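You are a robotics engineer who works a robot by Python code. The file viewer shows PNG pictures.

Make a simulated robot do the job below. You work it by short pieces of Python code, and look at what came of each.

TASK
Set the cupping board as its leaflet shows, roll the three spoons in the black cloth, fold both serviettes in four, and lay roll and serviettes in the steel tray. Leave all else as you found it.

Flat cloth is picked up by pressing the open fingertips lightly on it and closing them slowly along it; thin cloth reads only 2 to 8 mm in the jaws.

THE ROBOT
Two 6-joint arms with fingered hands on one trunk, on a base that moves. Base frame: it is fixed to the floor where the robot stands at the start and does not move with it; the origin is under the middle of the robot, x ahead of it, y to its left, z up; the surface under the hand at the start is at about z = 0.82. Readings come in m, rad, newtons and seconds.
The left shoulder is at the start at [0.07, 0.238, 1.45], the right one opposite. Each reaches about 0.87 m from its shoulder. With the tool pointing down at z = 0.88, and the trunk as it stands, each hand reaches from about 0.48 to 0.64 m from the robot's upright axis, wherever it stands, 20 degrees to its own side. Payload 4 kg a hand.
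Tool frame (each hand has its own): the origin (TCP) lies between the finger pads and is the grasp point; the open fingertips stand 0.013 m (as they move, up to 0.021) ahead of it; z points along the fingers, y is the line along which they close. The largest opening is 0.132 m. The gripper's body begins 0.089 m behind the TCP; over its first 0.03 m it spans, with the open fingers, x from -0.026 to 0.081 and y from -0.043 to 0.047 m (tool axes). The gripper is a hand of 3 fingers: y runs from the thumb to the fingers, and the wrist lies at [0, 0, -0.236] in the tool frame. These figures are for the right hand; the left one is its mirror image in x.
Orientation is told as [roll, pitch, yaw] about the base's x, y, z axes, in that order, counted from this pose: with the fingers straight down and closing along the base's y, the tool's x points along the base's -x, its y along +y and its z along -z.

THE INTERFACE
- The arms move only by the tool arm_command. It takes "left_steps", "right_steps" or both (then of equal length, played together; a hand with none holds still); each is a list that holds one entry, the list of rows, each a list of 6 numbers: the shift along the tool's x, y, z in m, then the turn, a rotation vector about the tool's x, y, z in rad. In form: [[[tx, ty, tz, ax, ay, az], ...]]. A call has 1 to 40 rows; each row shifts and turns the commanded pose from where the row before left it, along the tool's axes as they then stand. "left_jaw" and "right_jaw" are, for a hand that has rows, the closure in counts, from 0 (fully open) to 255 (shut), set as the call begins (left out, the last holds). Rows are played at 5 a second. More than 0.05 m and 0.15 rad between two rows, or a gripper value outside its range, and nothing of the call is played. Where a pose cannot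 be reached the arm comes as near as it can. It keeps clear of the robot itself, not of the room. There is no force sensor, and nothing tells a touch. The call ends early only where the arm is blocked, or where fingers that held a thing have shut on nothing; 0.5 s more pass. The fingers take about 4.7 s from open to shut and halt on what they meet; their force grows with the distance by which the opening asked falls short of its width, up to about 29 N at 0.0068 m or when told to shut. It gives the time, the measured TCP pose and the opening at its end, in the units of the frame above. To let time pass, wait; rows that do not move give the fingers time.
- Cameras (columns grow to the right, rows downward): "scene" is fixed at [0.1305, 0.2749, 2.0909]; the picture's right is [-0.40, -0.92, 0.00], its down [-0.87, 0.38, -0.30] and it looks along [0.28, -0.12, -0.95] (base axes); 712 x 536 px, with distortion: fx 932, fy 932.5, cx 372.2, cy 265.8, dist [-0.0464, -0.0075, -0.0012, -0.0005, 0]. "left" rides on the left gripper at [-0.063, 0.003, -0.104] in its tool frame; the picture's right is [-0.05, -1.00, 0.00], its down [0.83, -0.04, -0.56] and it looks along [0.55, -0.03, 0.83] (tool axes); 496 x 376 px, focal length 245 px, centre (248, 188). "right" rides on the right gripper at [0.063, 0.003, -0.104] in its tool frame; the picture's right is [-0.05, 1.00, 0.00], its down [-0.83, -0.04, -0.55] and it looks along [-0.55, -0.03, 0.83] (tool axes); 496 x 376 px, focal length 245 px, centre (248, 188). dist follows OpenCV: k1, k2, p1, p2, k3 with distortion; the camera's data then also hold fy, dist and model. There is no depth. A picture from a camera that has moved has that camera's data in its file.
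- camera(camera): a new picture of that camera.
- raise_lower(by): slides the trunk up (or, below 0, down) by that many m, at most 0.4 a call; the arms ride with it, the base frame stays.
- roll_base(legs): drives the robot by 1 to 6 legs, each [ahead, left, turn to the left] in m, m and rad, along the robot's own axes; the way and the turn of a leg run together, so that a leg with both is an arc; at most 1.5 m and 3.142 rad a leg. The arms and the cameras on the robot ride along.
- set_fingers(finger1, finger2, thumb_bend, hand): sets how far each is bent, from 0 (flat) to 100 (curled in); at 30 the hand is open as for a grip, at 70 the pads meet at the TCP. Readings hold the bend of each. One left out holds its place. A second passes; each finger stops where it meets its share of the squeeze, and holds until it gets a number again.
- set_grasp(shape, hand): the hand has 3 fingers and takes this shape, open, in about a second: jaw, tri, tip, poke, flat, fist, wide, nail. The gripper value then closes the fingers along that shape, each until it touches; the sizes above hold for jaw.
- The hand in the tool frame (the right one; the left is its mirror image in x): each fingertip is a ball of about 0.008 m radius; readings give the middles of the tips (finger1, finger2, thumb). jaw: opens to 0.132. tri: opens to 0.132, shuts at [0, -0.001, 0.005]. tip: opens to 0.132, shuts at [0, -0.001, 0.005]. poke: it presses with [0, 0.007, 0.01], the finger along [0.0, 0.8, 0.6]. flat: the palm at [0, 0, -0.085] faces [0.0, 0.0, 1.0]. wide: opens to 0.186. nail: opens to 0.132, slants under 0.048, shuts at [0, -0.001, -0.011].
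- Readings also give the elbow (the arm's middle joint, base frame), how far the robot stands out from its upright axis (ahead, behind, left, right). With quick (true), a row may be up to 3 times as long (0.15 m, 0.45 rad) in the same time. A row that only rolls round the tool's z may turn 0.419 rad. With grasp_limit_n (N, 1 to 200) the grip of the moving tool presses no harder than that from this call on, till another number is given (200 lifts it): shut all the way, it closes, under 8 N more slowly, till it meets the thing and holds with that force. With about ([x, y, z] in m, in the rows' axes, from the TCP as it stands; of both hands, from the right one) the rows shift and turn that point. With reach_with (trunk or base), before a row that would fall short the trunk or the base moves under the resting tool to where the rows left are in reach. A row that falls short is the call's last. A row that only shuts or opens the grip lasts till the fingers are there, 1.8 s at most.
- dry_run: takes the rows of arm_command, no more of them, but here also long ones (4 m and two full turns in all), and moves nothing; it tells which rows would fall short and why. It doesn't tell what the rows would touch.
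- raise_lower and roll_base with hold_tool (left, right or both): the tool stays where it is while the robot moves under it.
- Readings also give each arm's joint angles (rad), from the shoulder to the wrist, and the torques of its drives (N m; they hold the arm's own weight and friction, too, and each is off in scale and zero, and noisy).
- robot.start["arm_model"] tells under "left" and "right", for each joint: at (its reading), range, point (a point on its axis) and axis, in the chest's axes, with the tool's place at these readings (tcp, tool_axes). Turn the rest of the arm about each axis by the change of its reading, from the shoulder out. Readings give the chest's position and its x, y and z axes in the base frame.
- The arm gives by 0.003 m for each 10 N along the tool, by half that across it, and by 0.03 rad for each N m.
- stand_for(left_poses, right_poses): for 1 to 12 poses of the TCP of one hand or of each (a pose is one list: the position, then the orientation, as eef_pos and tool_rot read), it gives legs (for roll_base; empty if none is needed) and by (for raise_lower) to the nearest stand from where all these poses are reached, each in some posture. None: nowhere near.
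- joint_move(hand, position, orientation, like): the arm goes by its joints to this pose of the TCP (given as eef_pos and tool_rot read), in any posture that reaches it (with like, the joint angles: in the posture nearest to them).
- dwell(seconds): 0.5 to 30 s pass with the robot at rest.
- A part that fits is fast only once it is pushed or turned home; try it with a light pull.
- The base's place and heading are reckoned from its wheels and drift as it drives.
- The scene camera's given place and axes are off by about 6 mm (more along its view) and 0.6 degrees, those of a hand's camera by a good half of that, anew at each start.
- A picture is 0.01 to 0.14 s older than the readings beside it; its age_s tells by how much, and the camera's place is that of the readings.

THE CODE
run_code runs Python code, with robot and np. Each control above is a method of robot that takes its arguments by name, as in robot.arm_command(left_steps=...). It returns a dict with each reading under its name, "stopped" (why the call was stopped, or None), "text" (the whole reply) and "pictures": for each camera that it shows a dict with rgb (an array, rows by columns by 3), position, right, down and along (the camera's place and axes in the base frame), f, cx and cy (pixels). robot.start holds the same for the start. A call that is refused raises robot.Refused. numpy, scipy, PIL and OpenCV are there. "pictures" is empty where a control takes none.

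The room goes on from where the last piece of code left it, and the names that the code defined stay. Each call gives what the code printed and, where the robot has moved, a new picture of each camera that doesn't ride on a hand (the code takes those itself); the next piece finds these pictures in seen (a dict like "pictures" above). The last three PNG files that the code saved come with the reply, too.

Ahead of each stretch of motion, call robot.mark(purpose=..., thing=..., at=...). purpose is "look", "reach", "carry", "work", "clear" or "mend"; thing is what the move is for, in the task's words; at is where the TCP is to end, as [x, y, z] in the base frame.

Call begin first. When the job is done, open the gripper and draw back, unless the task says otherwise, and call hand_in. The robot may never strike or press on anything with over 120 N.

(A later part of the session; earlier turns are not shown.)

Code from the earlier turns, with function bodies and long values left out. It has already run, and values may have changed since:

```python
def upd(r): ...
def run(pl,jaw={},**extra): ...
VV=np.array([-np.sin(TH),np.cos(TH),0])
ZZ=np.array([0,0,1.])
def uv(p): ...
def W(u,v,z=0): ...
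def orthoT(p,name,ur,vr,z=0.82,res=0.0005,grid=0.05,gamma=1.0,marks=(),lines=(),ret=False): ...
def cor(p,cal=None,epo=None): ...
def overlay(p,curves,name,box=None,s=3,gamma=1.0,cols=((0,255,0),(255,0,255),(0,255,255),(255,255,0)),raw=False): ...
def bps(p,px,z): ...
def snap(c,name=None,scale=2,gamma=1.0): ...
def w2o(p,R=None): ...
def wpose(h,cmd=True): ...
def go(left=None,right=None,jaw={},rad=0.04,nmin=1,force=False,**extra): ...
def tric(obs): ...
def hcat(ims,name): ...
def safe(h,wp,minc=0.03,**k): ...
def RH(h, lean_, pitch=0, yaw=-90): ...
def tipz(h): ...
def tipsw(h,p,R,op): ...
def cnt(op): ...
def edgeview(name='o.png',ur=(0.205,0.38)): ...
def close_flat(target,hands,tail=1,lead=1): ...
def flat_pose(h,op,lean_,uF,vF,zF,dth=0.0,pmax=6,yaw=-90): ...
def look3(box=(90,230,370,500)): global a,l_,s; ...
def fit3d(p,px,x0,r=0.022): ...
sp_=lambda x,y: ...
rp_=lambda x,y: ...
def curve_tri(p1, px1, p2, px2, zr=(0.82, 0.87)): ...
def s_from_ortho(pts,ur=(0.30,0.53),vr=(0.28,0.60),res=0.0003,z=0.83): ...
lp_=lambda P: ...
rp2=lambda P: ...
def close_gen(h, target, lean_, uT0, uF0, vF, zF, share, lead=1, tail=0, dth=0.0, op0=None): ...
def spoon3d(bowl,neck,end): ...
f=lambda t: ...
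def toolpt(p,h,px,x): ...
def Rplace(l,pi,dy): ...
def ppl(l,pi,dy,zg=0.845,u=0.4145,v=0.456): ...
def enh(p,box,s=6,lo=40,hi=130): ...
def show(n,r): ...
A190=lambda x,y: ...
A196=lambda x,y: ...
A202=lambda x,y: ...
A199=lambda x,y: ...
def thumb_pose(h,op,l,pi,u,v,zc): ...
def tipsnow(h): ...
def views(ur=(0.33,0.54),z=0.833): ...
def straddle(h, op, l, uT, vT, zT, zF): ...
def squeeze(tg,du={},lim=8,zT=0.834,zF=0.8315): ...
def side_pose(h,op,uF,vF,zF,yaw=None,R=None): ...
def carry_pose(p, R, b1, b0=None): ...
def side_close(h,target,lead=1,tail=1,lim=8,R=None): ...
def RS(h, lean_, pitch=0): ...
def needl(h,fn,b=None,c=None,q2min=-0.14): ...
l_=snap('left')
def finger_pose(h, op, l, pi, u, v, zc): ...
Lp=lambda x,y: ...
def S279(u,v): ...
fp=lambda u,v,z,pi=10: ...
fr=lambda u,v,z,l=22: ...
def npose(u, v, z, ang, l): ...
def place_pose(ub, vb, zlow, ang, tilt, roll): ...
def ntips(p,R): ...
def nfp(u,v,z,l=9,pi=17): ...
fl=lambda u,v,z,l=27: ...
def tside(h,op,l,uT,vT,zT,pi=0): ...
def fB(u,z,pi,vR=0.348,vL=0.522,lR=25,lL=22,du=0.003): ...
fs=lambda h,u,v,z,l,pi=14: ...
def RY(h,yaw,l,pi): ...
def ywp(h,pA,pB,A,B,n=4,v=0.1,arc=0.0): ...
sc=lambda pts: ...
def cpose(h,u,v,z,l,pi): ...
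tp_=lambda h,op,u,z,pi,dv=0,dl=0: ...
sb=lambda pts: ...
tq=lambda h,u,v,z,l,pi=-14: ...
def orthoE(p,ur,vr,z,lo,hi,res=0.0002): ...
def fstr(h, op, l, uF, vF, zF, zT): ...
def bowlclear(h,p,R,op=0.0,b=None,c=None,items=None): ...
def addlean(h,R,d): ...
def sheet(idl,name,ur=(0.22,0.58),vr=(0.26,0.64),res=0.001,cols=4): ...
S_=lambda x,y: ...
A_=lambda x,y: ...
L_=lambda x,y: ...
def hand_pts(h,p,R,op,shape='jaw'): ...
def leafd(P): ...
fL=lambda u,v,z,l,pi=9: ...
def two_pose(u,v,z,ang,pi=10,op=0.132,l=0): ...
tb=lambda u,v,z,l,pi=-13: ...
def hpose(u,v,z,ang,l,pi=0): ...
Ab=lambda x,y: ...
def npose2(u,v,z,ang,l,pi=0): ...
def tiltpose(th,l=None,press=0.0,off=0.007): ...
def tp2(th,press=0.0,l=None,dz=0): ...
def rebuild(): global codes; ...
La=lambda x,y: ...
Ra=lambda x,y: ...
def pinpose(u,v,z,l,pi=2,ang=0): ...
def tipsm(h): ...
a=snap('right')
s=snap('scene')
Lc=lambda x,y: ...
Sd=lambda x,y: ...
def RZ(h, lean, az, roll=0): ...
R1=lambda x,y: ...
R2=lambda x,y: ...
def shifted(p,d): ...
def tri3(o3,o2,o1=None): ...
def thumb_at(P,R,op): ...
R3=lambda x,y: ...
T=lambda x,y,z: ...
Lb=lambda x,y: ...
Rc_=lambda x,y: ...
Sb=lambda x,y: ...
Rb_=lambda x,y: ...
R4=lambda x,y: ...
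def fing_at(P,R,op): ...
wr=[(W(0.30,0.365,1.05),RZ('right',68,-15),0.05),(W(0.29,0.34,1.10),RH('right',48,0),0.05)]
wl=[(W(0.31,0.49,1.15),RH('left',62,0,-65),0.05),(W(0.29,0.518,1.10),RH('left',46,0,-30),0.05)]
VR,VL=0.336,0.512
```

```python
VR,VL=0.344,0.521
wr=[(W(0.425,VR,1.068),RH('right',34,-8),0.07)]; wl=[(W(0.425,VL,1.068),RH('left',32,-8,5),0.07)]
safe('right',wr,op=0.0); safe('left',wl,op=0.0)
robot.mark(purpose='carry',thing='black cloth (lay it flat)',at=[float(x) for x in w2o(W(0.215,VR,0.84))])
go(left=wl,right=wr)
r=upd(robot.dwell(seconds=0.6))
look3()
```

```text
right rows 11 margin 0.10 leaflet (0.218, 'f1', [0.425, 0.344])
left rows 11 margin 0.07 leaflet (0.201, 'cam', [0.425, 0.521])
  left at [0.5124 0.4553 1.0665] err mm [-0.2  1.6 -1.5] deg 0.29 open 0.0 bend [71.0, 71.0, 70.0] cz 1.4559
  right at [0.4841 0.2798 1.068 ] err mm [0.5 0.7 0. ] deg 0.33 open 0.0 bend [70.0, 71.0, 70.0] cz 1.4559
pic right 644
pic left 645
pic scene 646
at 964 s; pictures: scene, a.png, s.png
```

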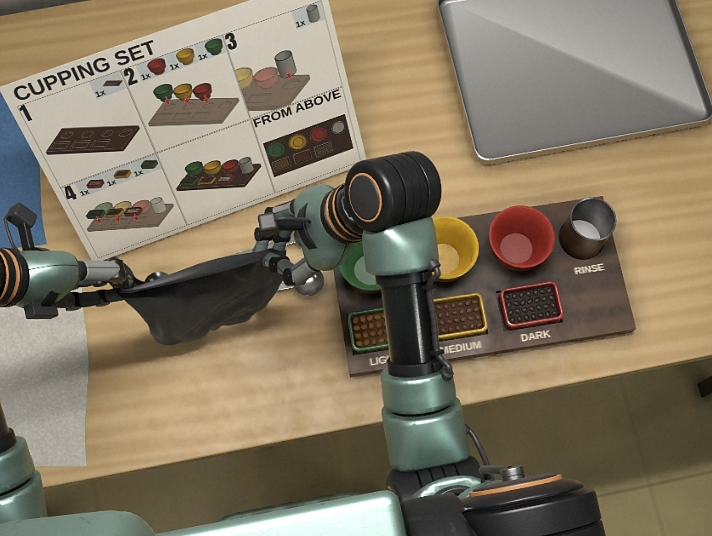

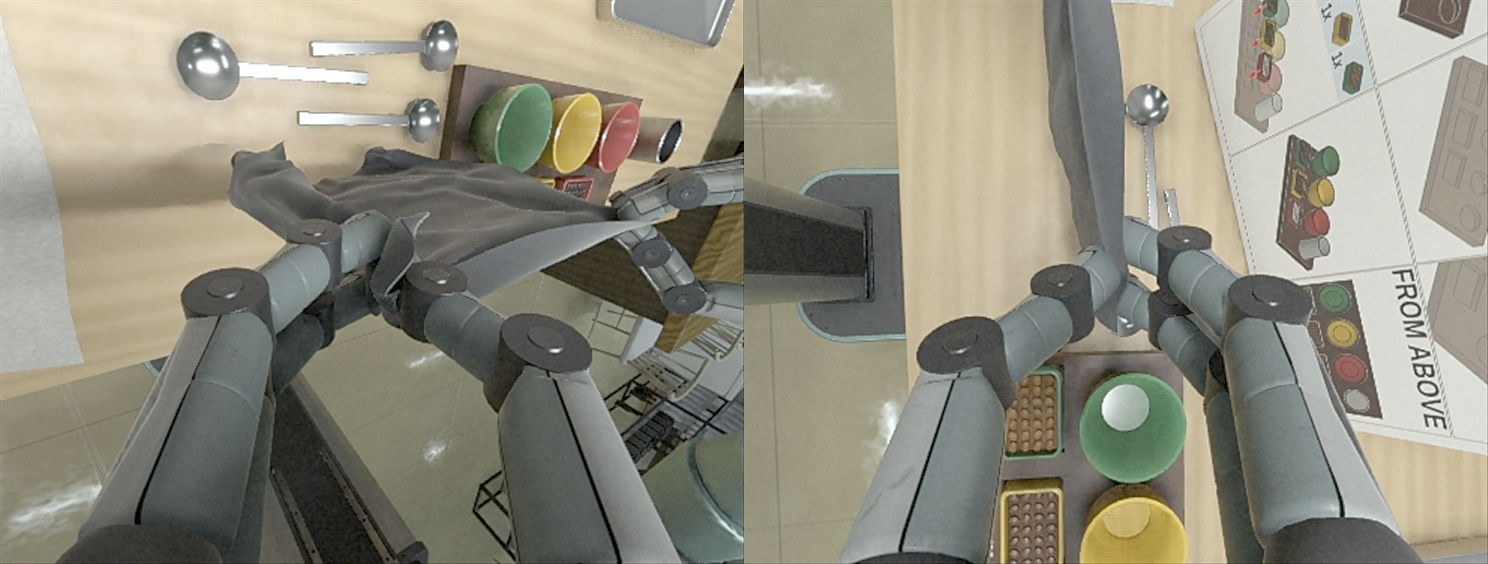

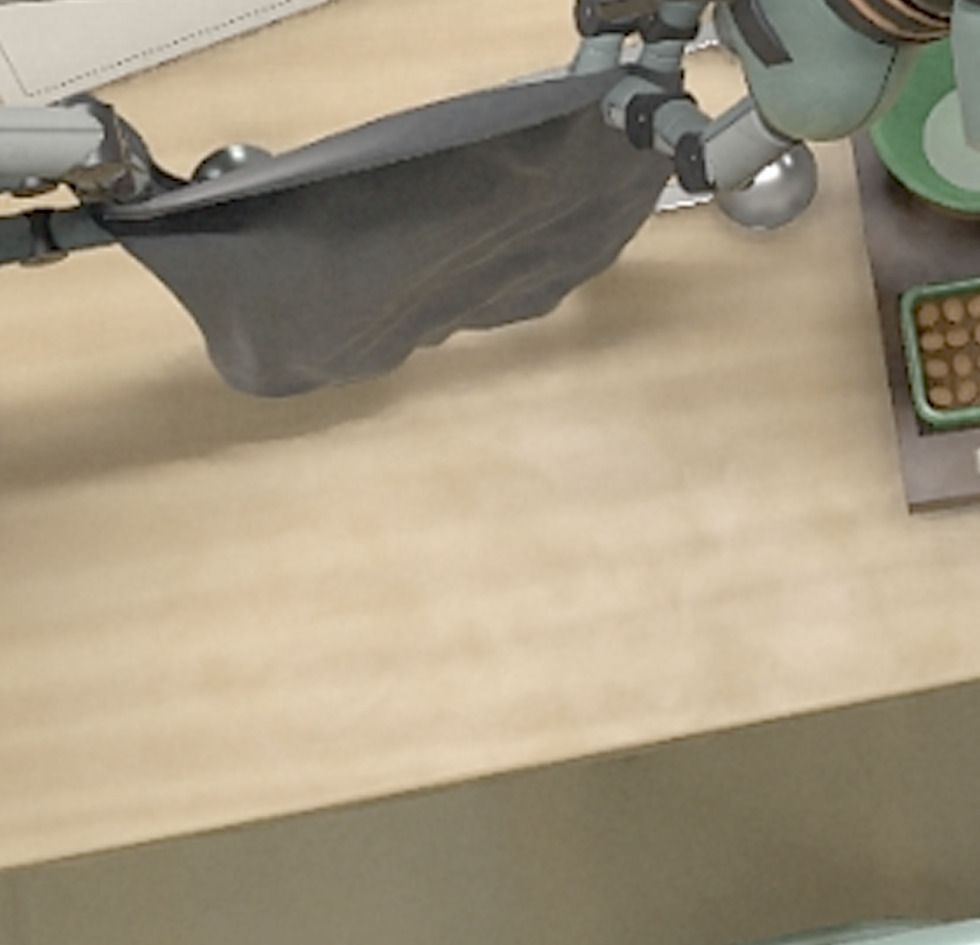

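```python
def lay(u,z,pi,lr=30,ll=31): return (W(u,VR,z),RH('right',lr,pi),0.07),(W(u,VL,z),RH('left',ll,pi,5),0.07)
pts=[(0.447,1.04,-8,32,32),(0.425,1.005,-10),(0.335,0.922,-16),(0.27,0.875,-20)]
wr=[lay(*p)[0] for p in pts]; wl=[lay(*p)[1] for p in pts]
safe('right',wr,op=0.0,rad=0.015); safe('left',wl,op=0.0,rad=0.015)
go(left=wl,right=wr,rad=0.015)
look3()
orthoT(cor(s),'b.png',(0.22,0.52),(0.26,0.64),z=0.825,res=0.0004,grid=0.02,gamma=0.5)
```

```text
right rows 21 margin 0.04 leaflet (0.189, 'f1', [0.437, 0.344])
left rows 21 margin 0.06 leaflet (0.172, 'cam', [0.437, 0.521])
  left at [0.3598 0.4809 0.874 ] err mm [ 0.1  1.8 -1. ] deg 0.07 open 0.0 bend [71.0, 71.0, 70.0] cz 1.4559
  right at [0.3309 0.3051 0.8748] err mm [ 0.2  0.7 -0.2] deg 0.25 open 0.0 bend [70.0, 71.0, 70.0] cz 1.4559
pic right 647
pic left 648
pic scene 649
at 974 s; pictures: scene, a.png, s.png, b.png
```

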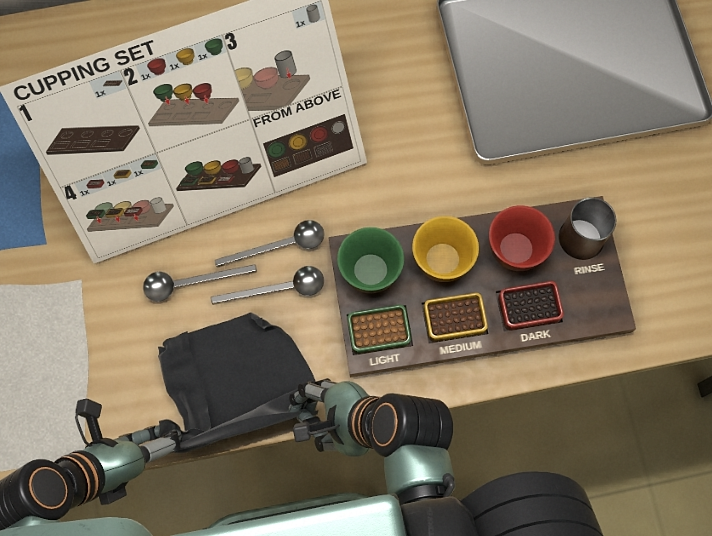

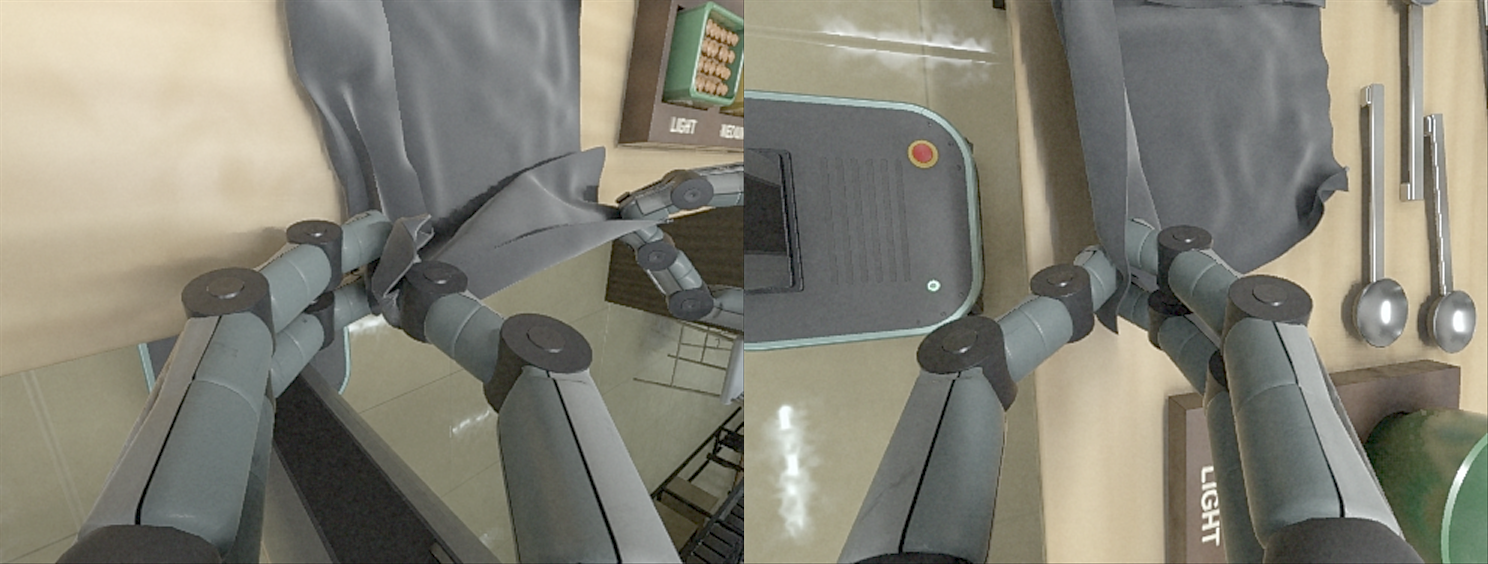

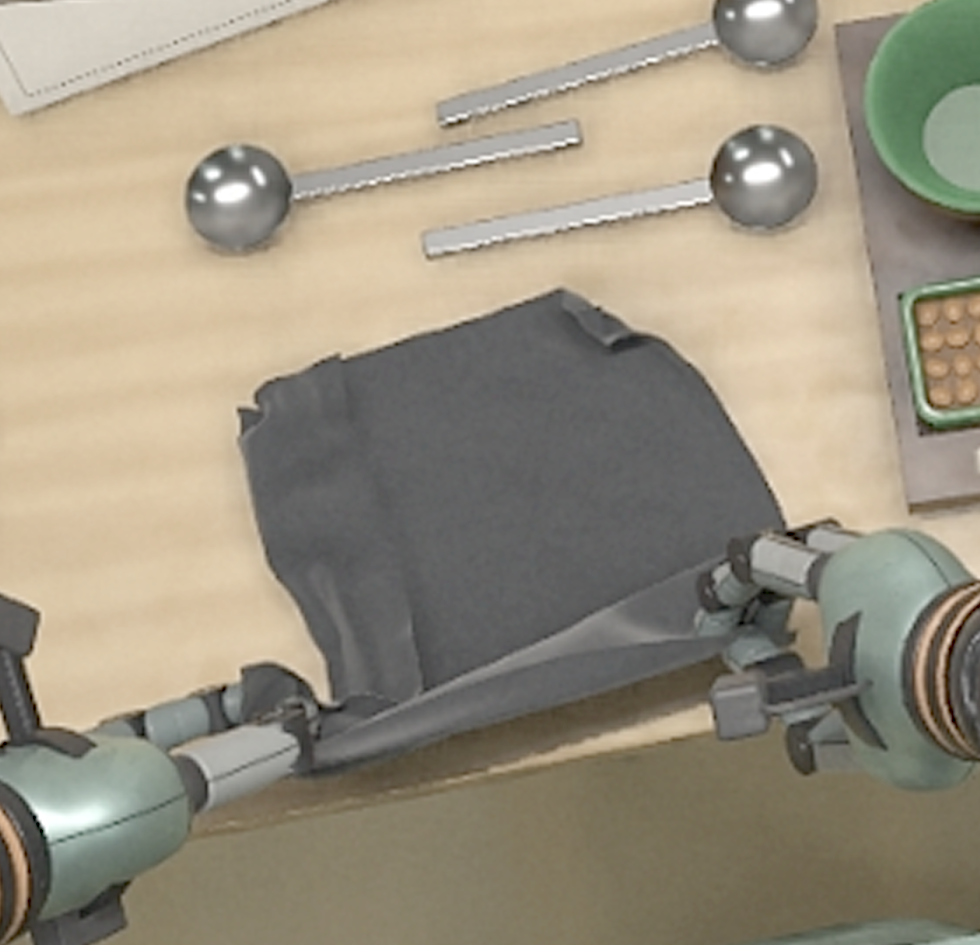

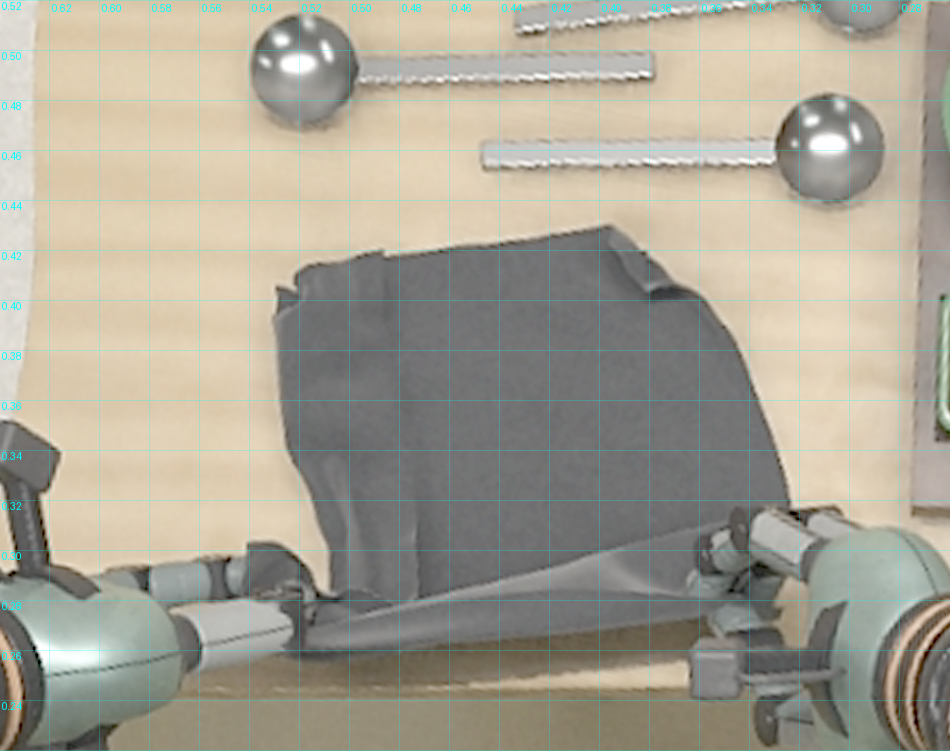

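```python
wr=[(W(0.245,0.341,0.858),RH('right',29,-22),0.05),(W(0.214,0.338,0.838),RH('right',28,-22),0.05)]
wl=[(W(0.252,0.523,0.86),RH('left',30,-20,5),0.03),(W(0.238,0.525,0.842),RH('left',29,-20,5),0.03)]
safe('right',wr,op=0.0,rad=0.015); safe('left',wl,op=0.0,rad=0.015)
go(left=wl,right=wr,rad=0.015)
s_a=snap('scene')
robot.mark(purpose='clear',thing='black cloth',at=[float(x) for x in w2o(W(0.214,0.33,0.89))])
pl={h:[w2o(*wpose(h))]*6 for h in ('left','right')}
run(pl,{'left':cnt(0.03),'right':cnt(0.03)})
look3()
orthoT(cor(s),'b.png',(0.18,0.48),(0.26,0.64),z=0.825,res=0.0004,grid=0.02,gamma=0.5)
```

```text
right rows 7 margin 0.05 leaflet (0.284, 'f1', [0.263, 0.343])
left rows 8 margin 0.06 leaflet (0.264, 'f1', [0.266, 0.521])
  left at [0.3281 0.4889 0.8414] err mm [-0.7  0.7 -0.6] deg 0.63 open 0.0 bend [71.0, 71.0, 70.0] cz 1.4559
  right at [0.2738 0.3084 0.8375] err mm [-0.7  0.7 -0.5] deg 0.25 open 0.0 bend [70.0, 71.0, 70.0] cz 1.4559
pic scene 650
  left at [0.3283 0.4892 0.8416] err mm [-0.5  1.  -0.4] deg 0.59 open 0.031 bend [61.0, 61.0, 60.0] cz 1.4559
  right at [0.2741 0.308  0.8378] err mm [-0.4  0.3 -0.2] deg 0.16 open 0.0286 bend [61.0, 61.0, 61.0] cz 1.4559
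pic right 651
pic left 652
pic scene 653
at 983 s; pictures: scene, a.png, s.png, b.png
```

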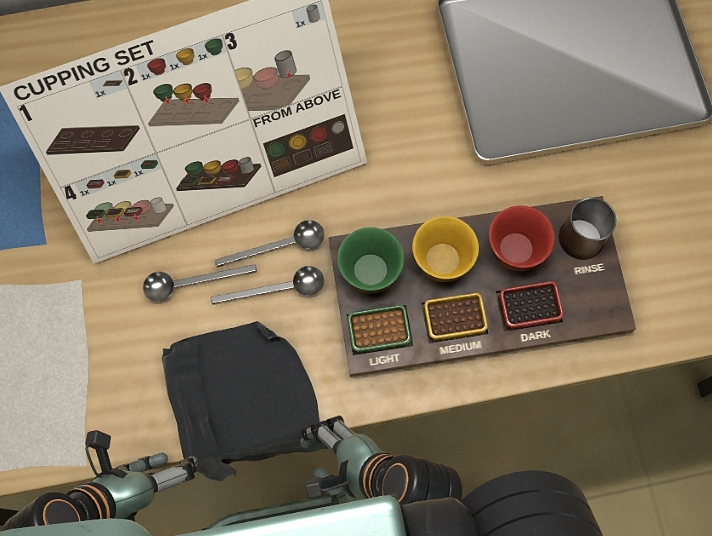

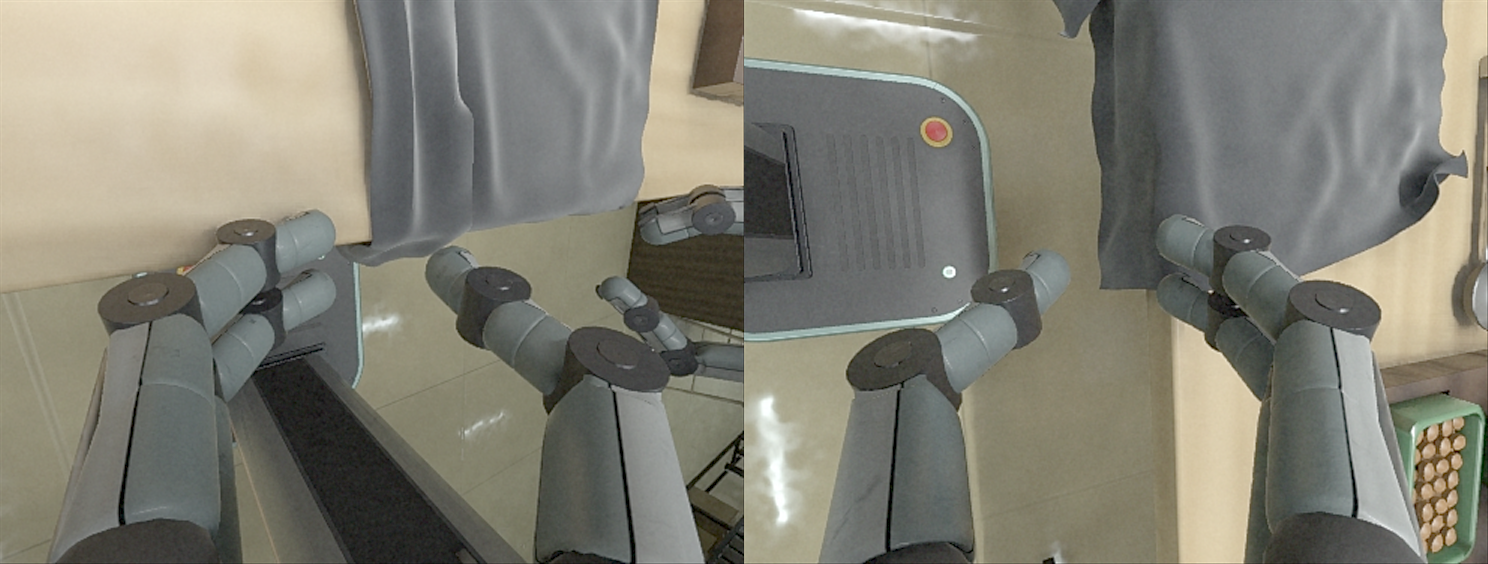

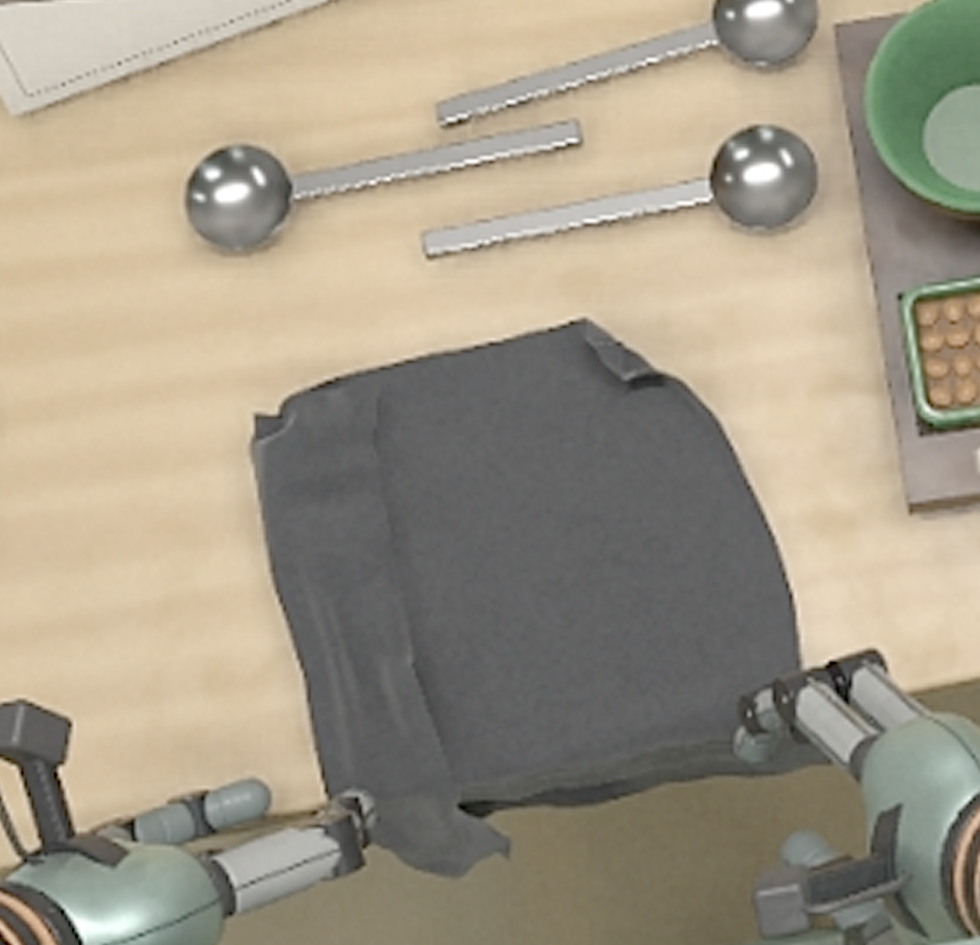

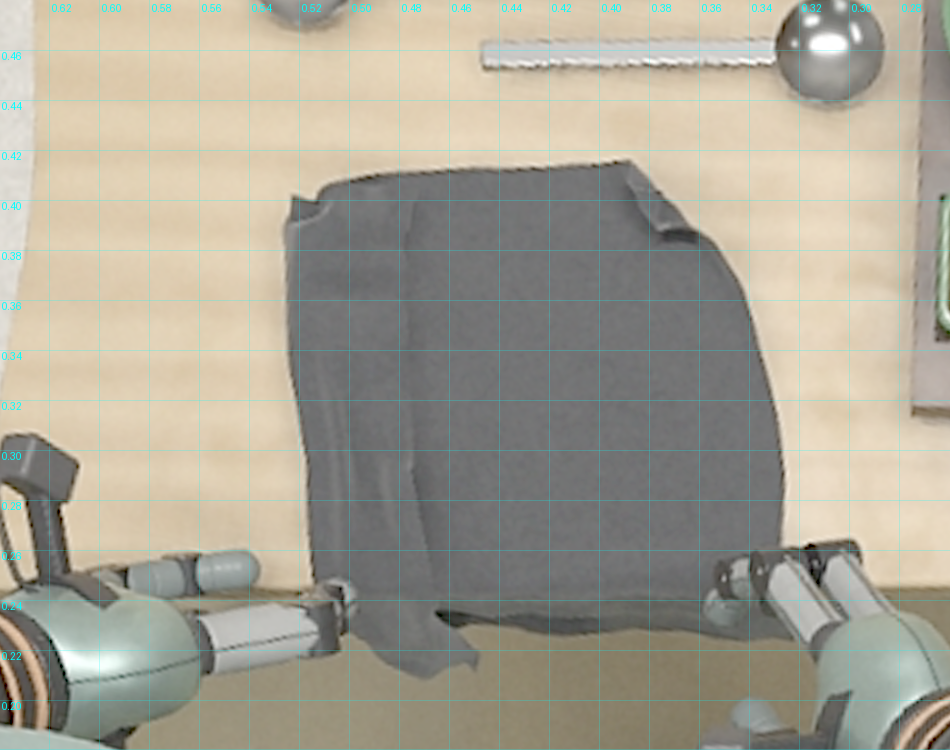

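```python
def twoL(u,v,z,l,op=0.05,pi=0,yaw=0):
    R=RH('left',l,pi,yaw); T=tipsw('left',np.zeros(3),R,op); return W(u,v,z)-(T[0]+T[1])/2,R
fR=lambda u,v,z,l,pi=9,op=0.03:finger_pose('right',op,l,pi,u,v,z)
print([needl('left',lambda l:twoL(0.325,v,0.83,l)) for v in (0.472,0.52,0.59)],needl('right',lambda l:fR(0.325,0.35,0.83,l)))
print([np.round([*uv(t),t[2]],4) for t in tipsw('left',*twoL(0.325,0.472,0.83,45),0.05)])
P_=hand_pts('left',*twoL(0.325,0.472,0.829,45),0.05); print(np.sort(P_[:,2])[:12].round(4))
print(uv(bps(s_a,np.array([[225,331]]),0.821)[0]))
hcat([overlay(k,[],None,box=(150,300,330,480),s=4,gamma=0.5) for k in (s_a,s)],'a.png')
```

```text
[44.0, 32.0, 16.0] 28.5
[array([0.337, 0.472, 0.83 ]), array([0.313, 0.472, 0.83 ]), array([0.325 , 0.4252, 0.8779])]
[0.829  0.829  0.8292 0.8292 0.8295 0.8295 0.8297 0.8297 0.8297 0.8297 0.8362 0.8362]
[0.4111 0.435 ]
at 983 s; pictures: a.png
```

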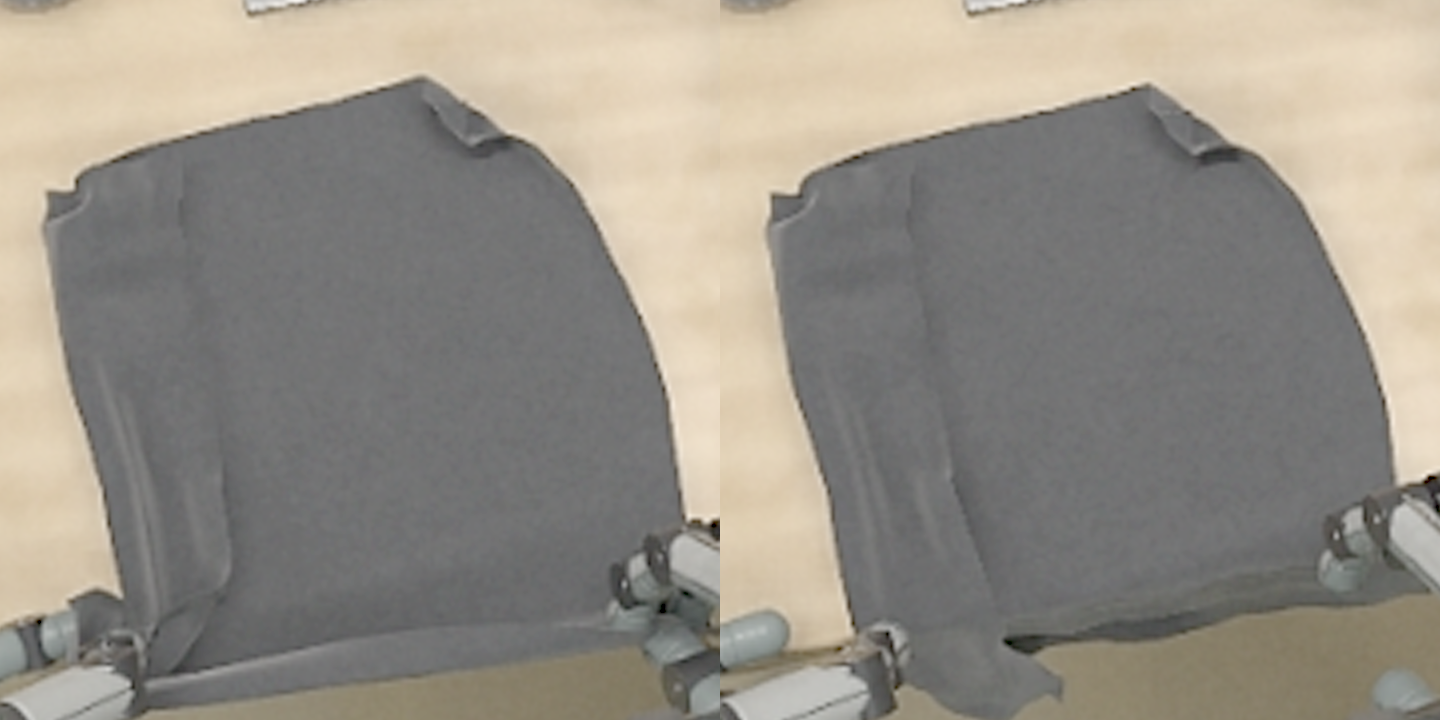

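```python
print([needl('left',lambda l:fL(0.32,v,0.83,l)) for v in (0.472,0.52,0.59)])
pl0,Rl0=wpose('left'); pr0,Rr0=wpose('right')
A_=fL(0.32,0.474,0.865,42)
wl=[(pl0+0.035*ZZ+0.004*VV,Rl0,0.08)]+ywp('left',pl0+0.035*ZZ+0.004*VV,A_[0],(5,29,-20),(-90,42,9),n=4,v=0.1)+[(*fL(0.32,0.472,0.838,42),0.06),(*fL(0.32,0.472,0.8285,42),0.03)]
wr=[(pr0+0.035*ZZ,Rr0,0.08),(*fR(0.32,0.352,0.86,30),0.09),(*fR(0.32,0.352,0.835,30),0.06),(*fR(0.32,0.352,0.8268,30),0.03)]
safe('right',wr,op=0.03,rad=0.01); safe('left',wl,op=0.04,rad=0.01)
robot.mark(purpose='work',thing='black cloth (smooth out the folded strip)',at=[float(x) for x in w2o(fL(0.32,0.59,0.828,18)[0])])
go(left=wl,right=wr,rad=0.01,jaw={'left':cnt(0.04)})
print(tipsm('left'),tipsm('right'))
look3()
```

```text
[39.5, 27.5, 11.0]
right rows 11 margin 0.02 leaflet (0.203, 'f1', [0.299, 0.36])
left rows 18 margin 0.05 leaflet (0.176, 'f1', [0.294, 0.466])
left rows 18 err 0.0001 margins [0.5  0.05 0.57 2.24 0.47 1.73] min elbow z 1.137 jump 0.11 q [-0.14 -0.11  0.    1.42  0.62 -1.46 -0.08]
right rows 18 err 0.0001 margins [0.42 0.02 0.55 2.3  0.41 2.51] min elbow z 1.138 jump 0.09 q [-0.14 -0.13  0.    1.5   0.4  -1.52 -0.02]
right hand would fall short: row 5, 6, 7, 8, 9, 10, 11, 12, 13 (row 5: the arm would meet the robot's body; short by 0.003 m and 0.017 rad; another posture of the arm reaches the last pose; with reach_with the robot looks for a place from which the rows are in reach)
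left fingertips at the last pose, as now bent (base frame): [[0.396, 0.407, 0.845], [0.396, 0.425, 0.829], [0.35, 0.424, 0.845]]
right fingertips at the last pose, as now bent (base frame): [[0.387, 0.325, 0.838], [0.381, 0.304, 0.826], [0.338, 0.322, 0.84]]
Traceback (most recent call last):
  File "code461", line 8, in <module>
    go(left=wl,right=wr,rad=0.01,jaw={'left':cnt(0.04)})
    ~~^^^^^^^^^^^^^^^^^^^^^^^^^^^^^^^^^^^^^^^^^^^^^^^^^^
  File "code16", line 29, in go
    check(pl); print(r['text']); raise RuntimeError('not in reach')
                                 ^^^^^^^^^^^^^^^^^^^^^^^^^^^^^^^^^^
RuntimeError: not in reach
at 983 s; pictures: scene
```

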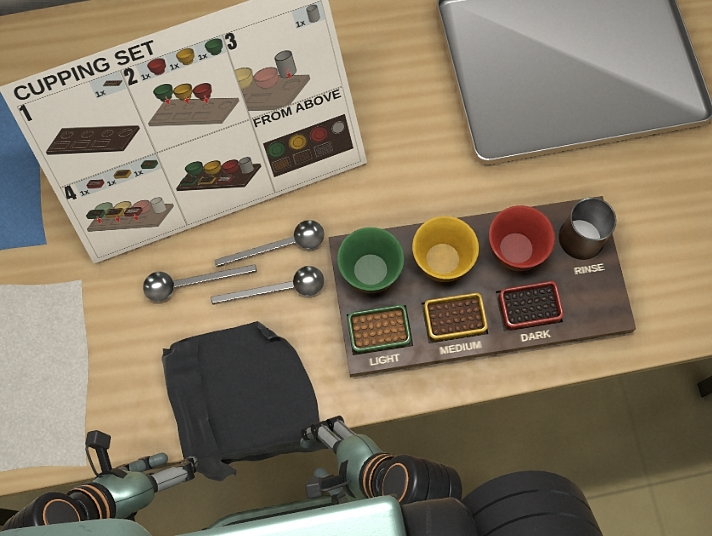

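```python
wr=[(pr0+0.035*ZZ-0.004*VV,addlean('right',Rr0,3),0.08),(*fR(0.32,0.35,0.86,35),0.09),(*fR(0.32,0.35,0.835,33),0.06),(*fR(0.32,0.35,0.8268,33),0.03)]
go(left=wl,right=wr,rad=0.01,jaw={'left':cnt(0.04)})
print(tipsm('left'),tipsm('right'))
look3()
```

```text
left at [0.3767 0.4221 0.8454] err mm [2.1 0.8 0.9] deg 0.52 open 0.04 bend [58.0, 59.0, 58.0] cz 1.4561
  right at [0.3638 0.3139 0.8431] err mm [2.3 1.  2.1] deg 0.45 open 0.0288 bend [61.0, 62.0, 61.0] cz 1.4561
[(0.3241, 0.4556, 0.8459), (0.3212, 0.4727, 0.8296), (0.2683, 0.4647, 0.8471)] [(0.3246, 0.372, 0.8416), (0.3215, 0.3504, 0.8304), (0.2768, 0.361, 0.8423)]
pic right 654
pic left 655
pic scene 656
at 987 s; pictures: scene, a.png, s.png
```

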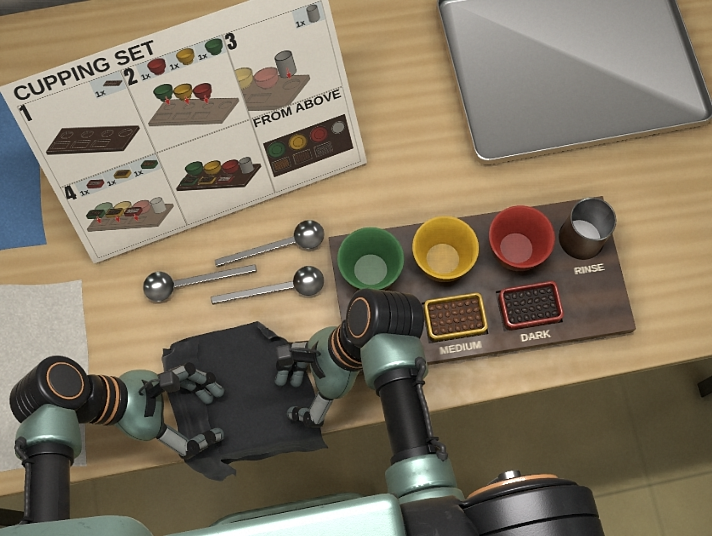

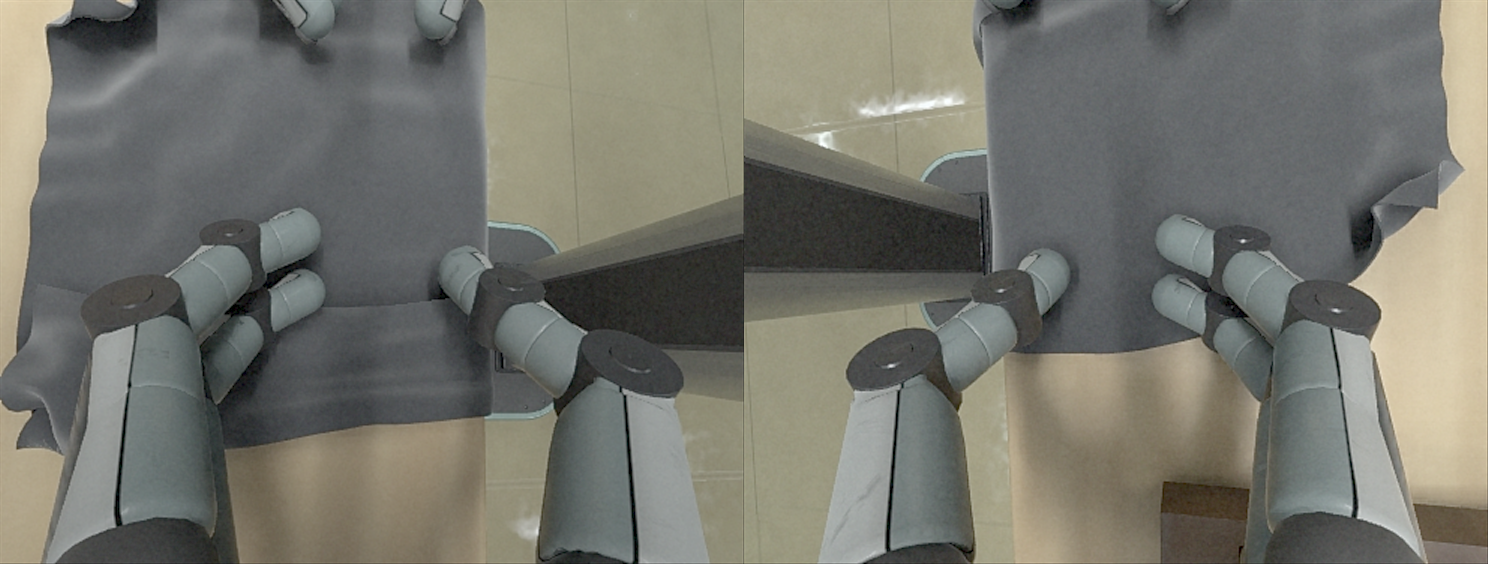

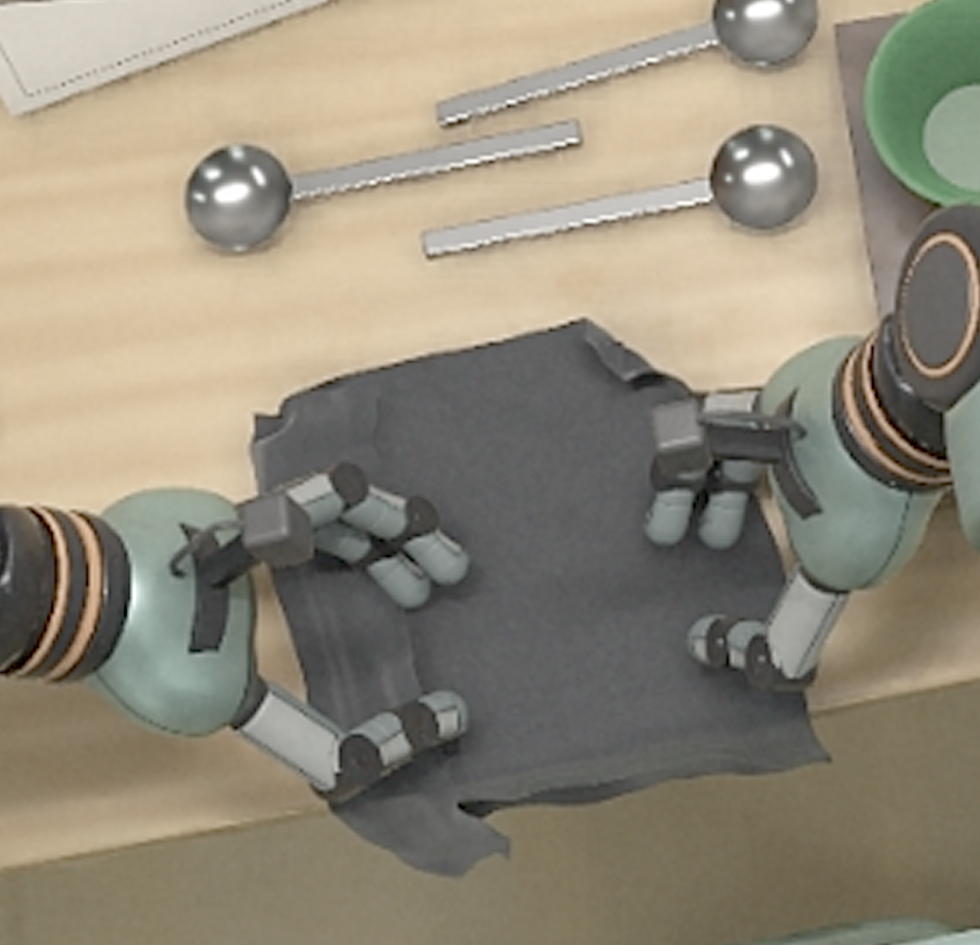

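```python
go(left=[(*fL(0.32,0.53,0.8280,30),0.035)])
print(tipsm('left'),tipsm('right'))
look3()
```

```text
left at [0.3844 0.4758 0.8447] err mm [ 0.9 -0.4  2.1] deg 0.90 open 0.04 bend [58.0, 58.0, 58.0] cz 1.456
[(0.3225, 0.5089, 0.8428), (0.3207, 0.5292, 0.8309), (0.267, 0.5197, 0.8458)] [(0.3237, 0.3719, 0.8418), (0.3214, 0.3516, 0.8293), (0.2759, 0.3608, 0.8425)]
pic right 657
pic left 658
pic scene 659
at 989 s; pictures: scene, a.png, s.png
```

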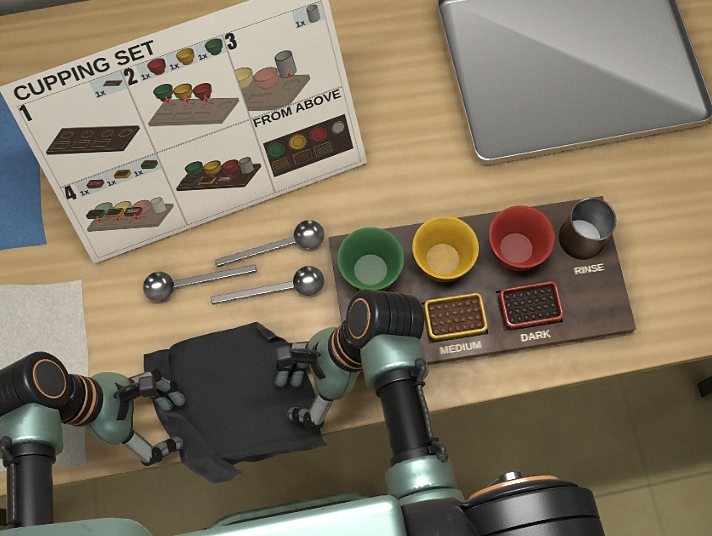

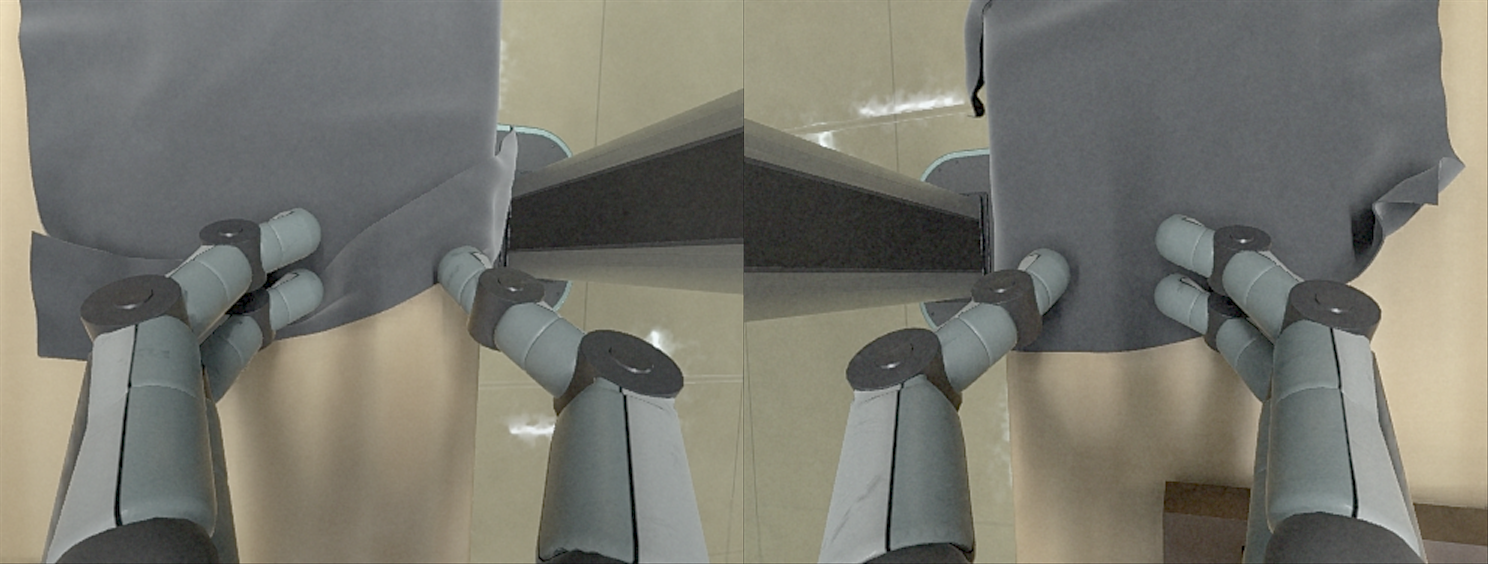

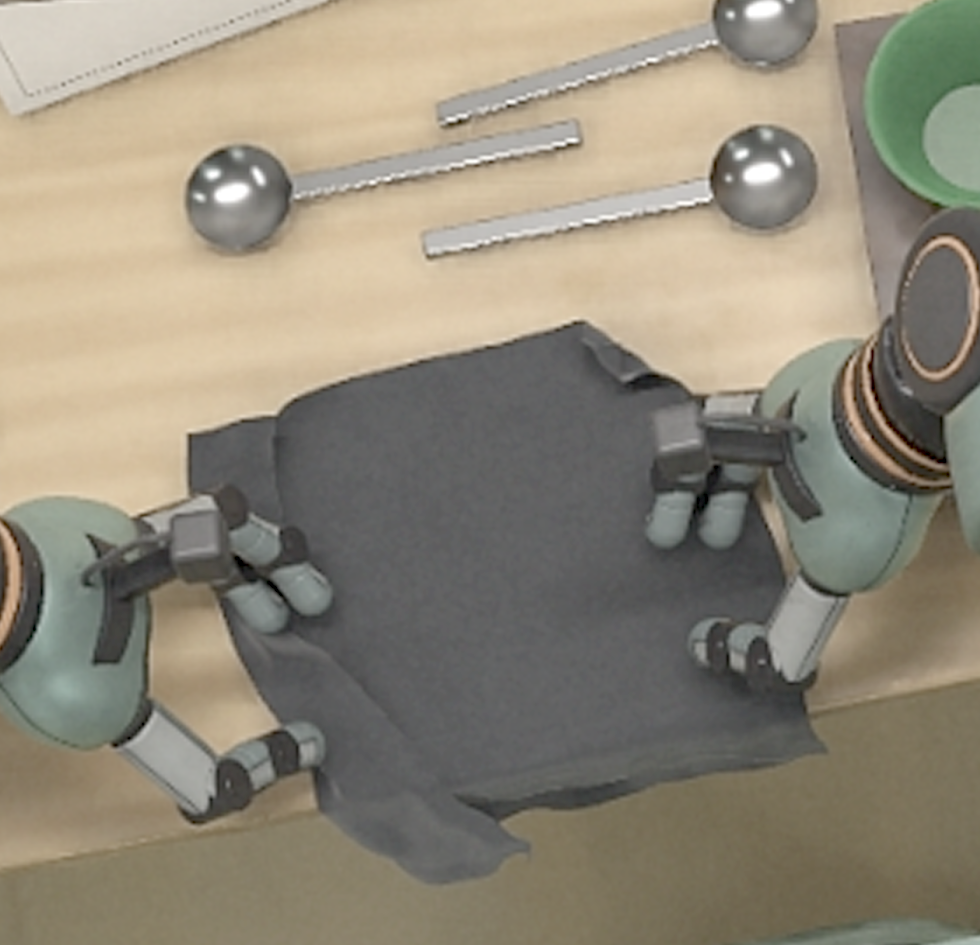

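```python
go(left=[(*fL(0.352,0.533,0.8280,29),0.03)],right=[(*fR(0.352,0.35,0.8272,32),0.03)])
s_b=snap('scene')
go(left=[(*fL(0.342,0.592,0.8277,17),0.035)])
print(tipsm('left'),tipsm('right'))
look3(); overlay(s_b,[],'b.png',box=(90,230,370,500),s=3,gamma=0.6)
```

```text
left at [0.4143 0.475  0.8445] err mm [-1.2  1.2  2.1] deg 0.42 open 0.0396 bend [58.0, 59.0, 58.0] cz 1.456
  right at [0.3917 0.3087 0.8436] err mm [-1.4  0.9  2.3] deg 0.18 open 0.0284 bend [61.0, 62.0, 61.0] cz 1.456
pic scene 660
  left at [0.4163 0.5316 0.8426] err mm [ 1.6 -0.2  2.3] deg 0.58 open 0.0398 bend [58.0, 58.0, 58.0] cz 1.456
[(0.3444, 0.5692, 0.8376), (0.3421, 0.5925, 0.8308), (0.2893, 0.5806, 0.8433)] [(0.3533, 0.3713, 0.8421), (0.3506, 0.3503, 0.8296), (0.3055, 0.3602, 0.8431)]
pic right 661
pic left 662
pic scene 663
at 993 s; pictures: scene, a.png, s.png, b.png
```

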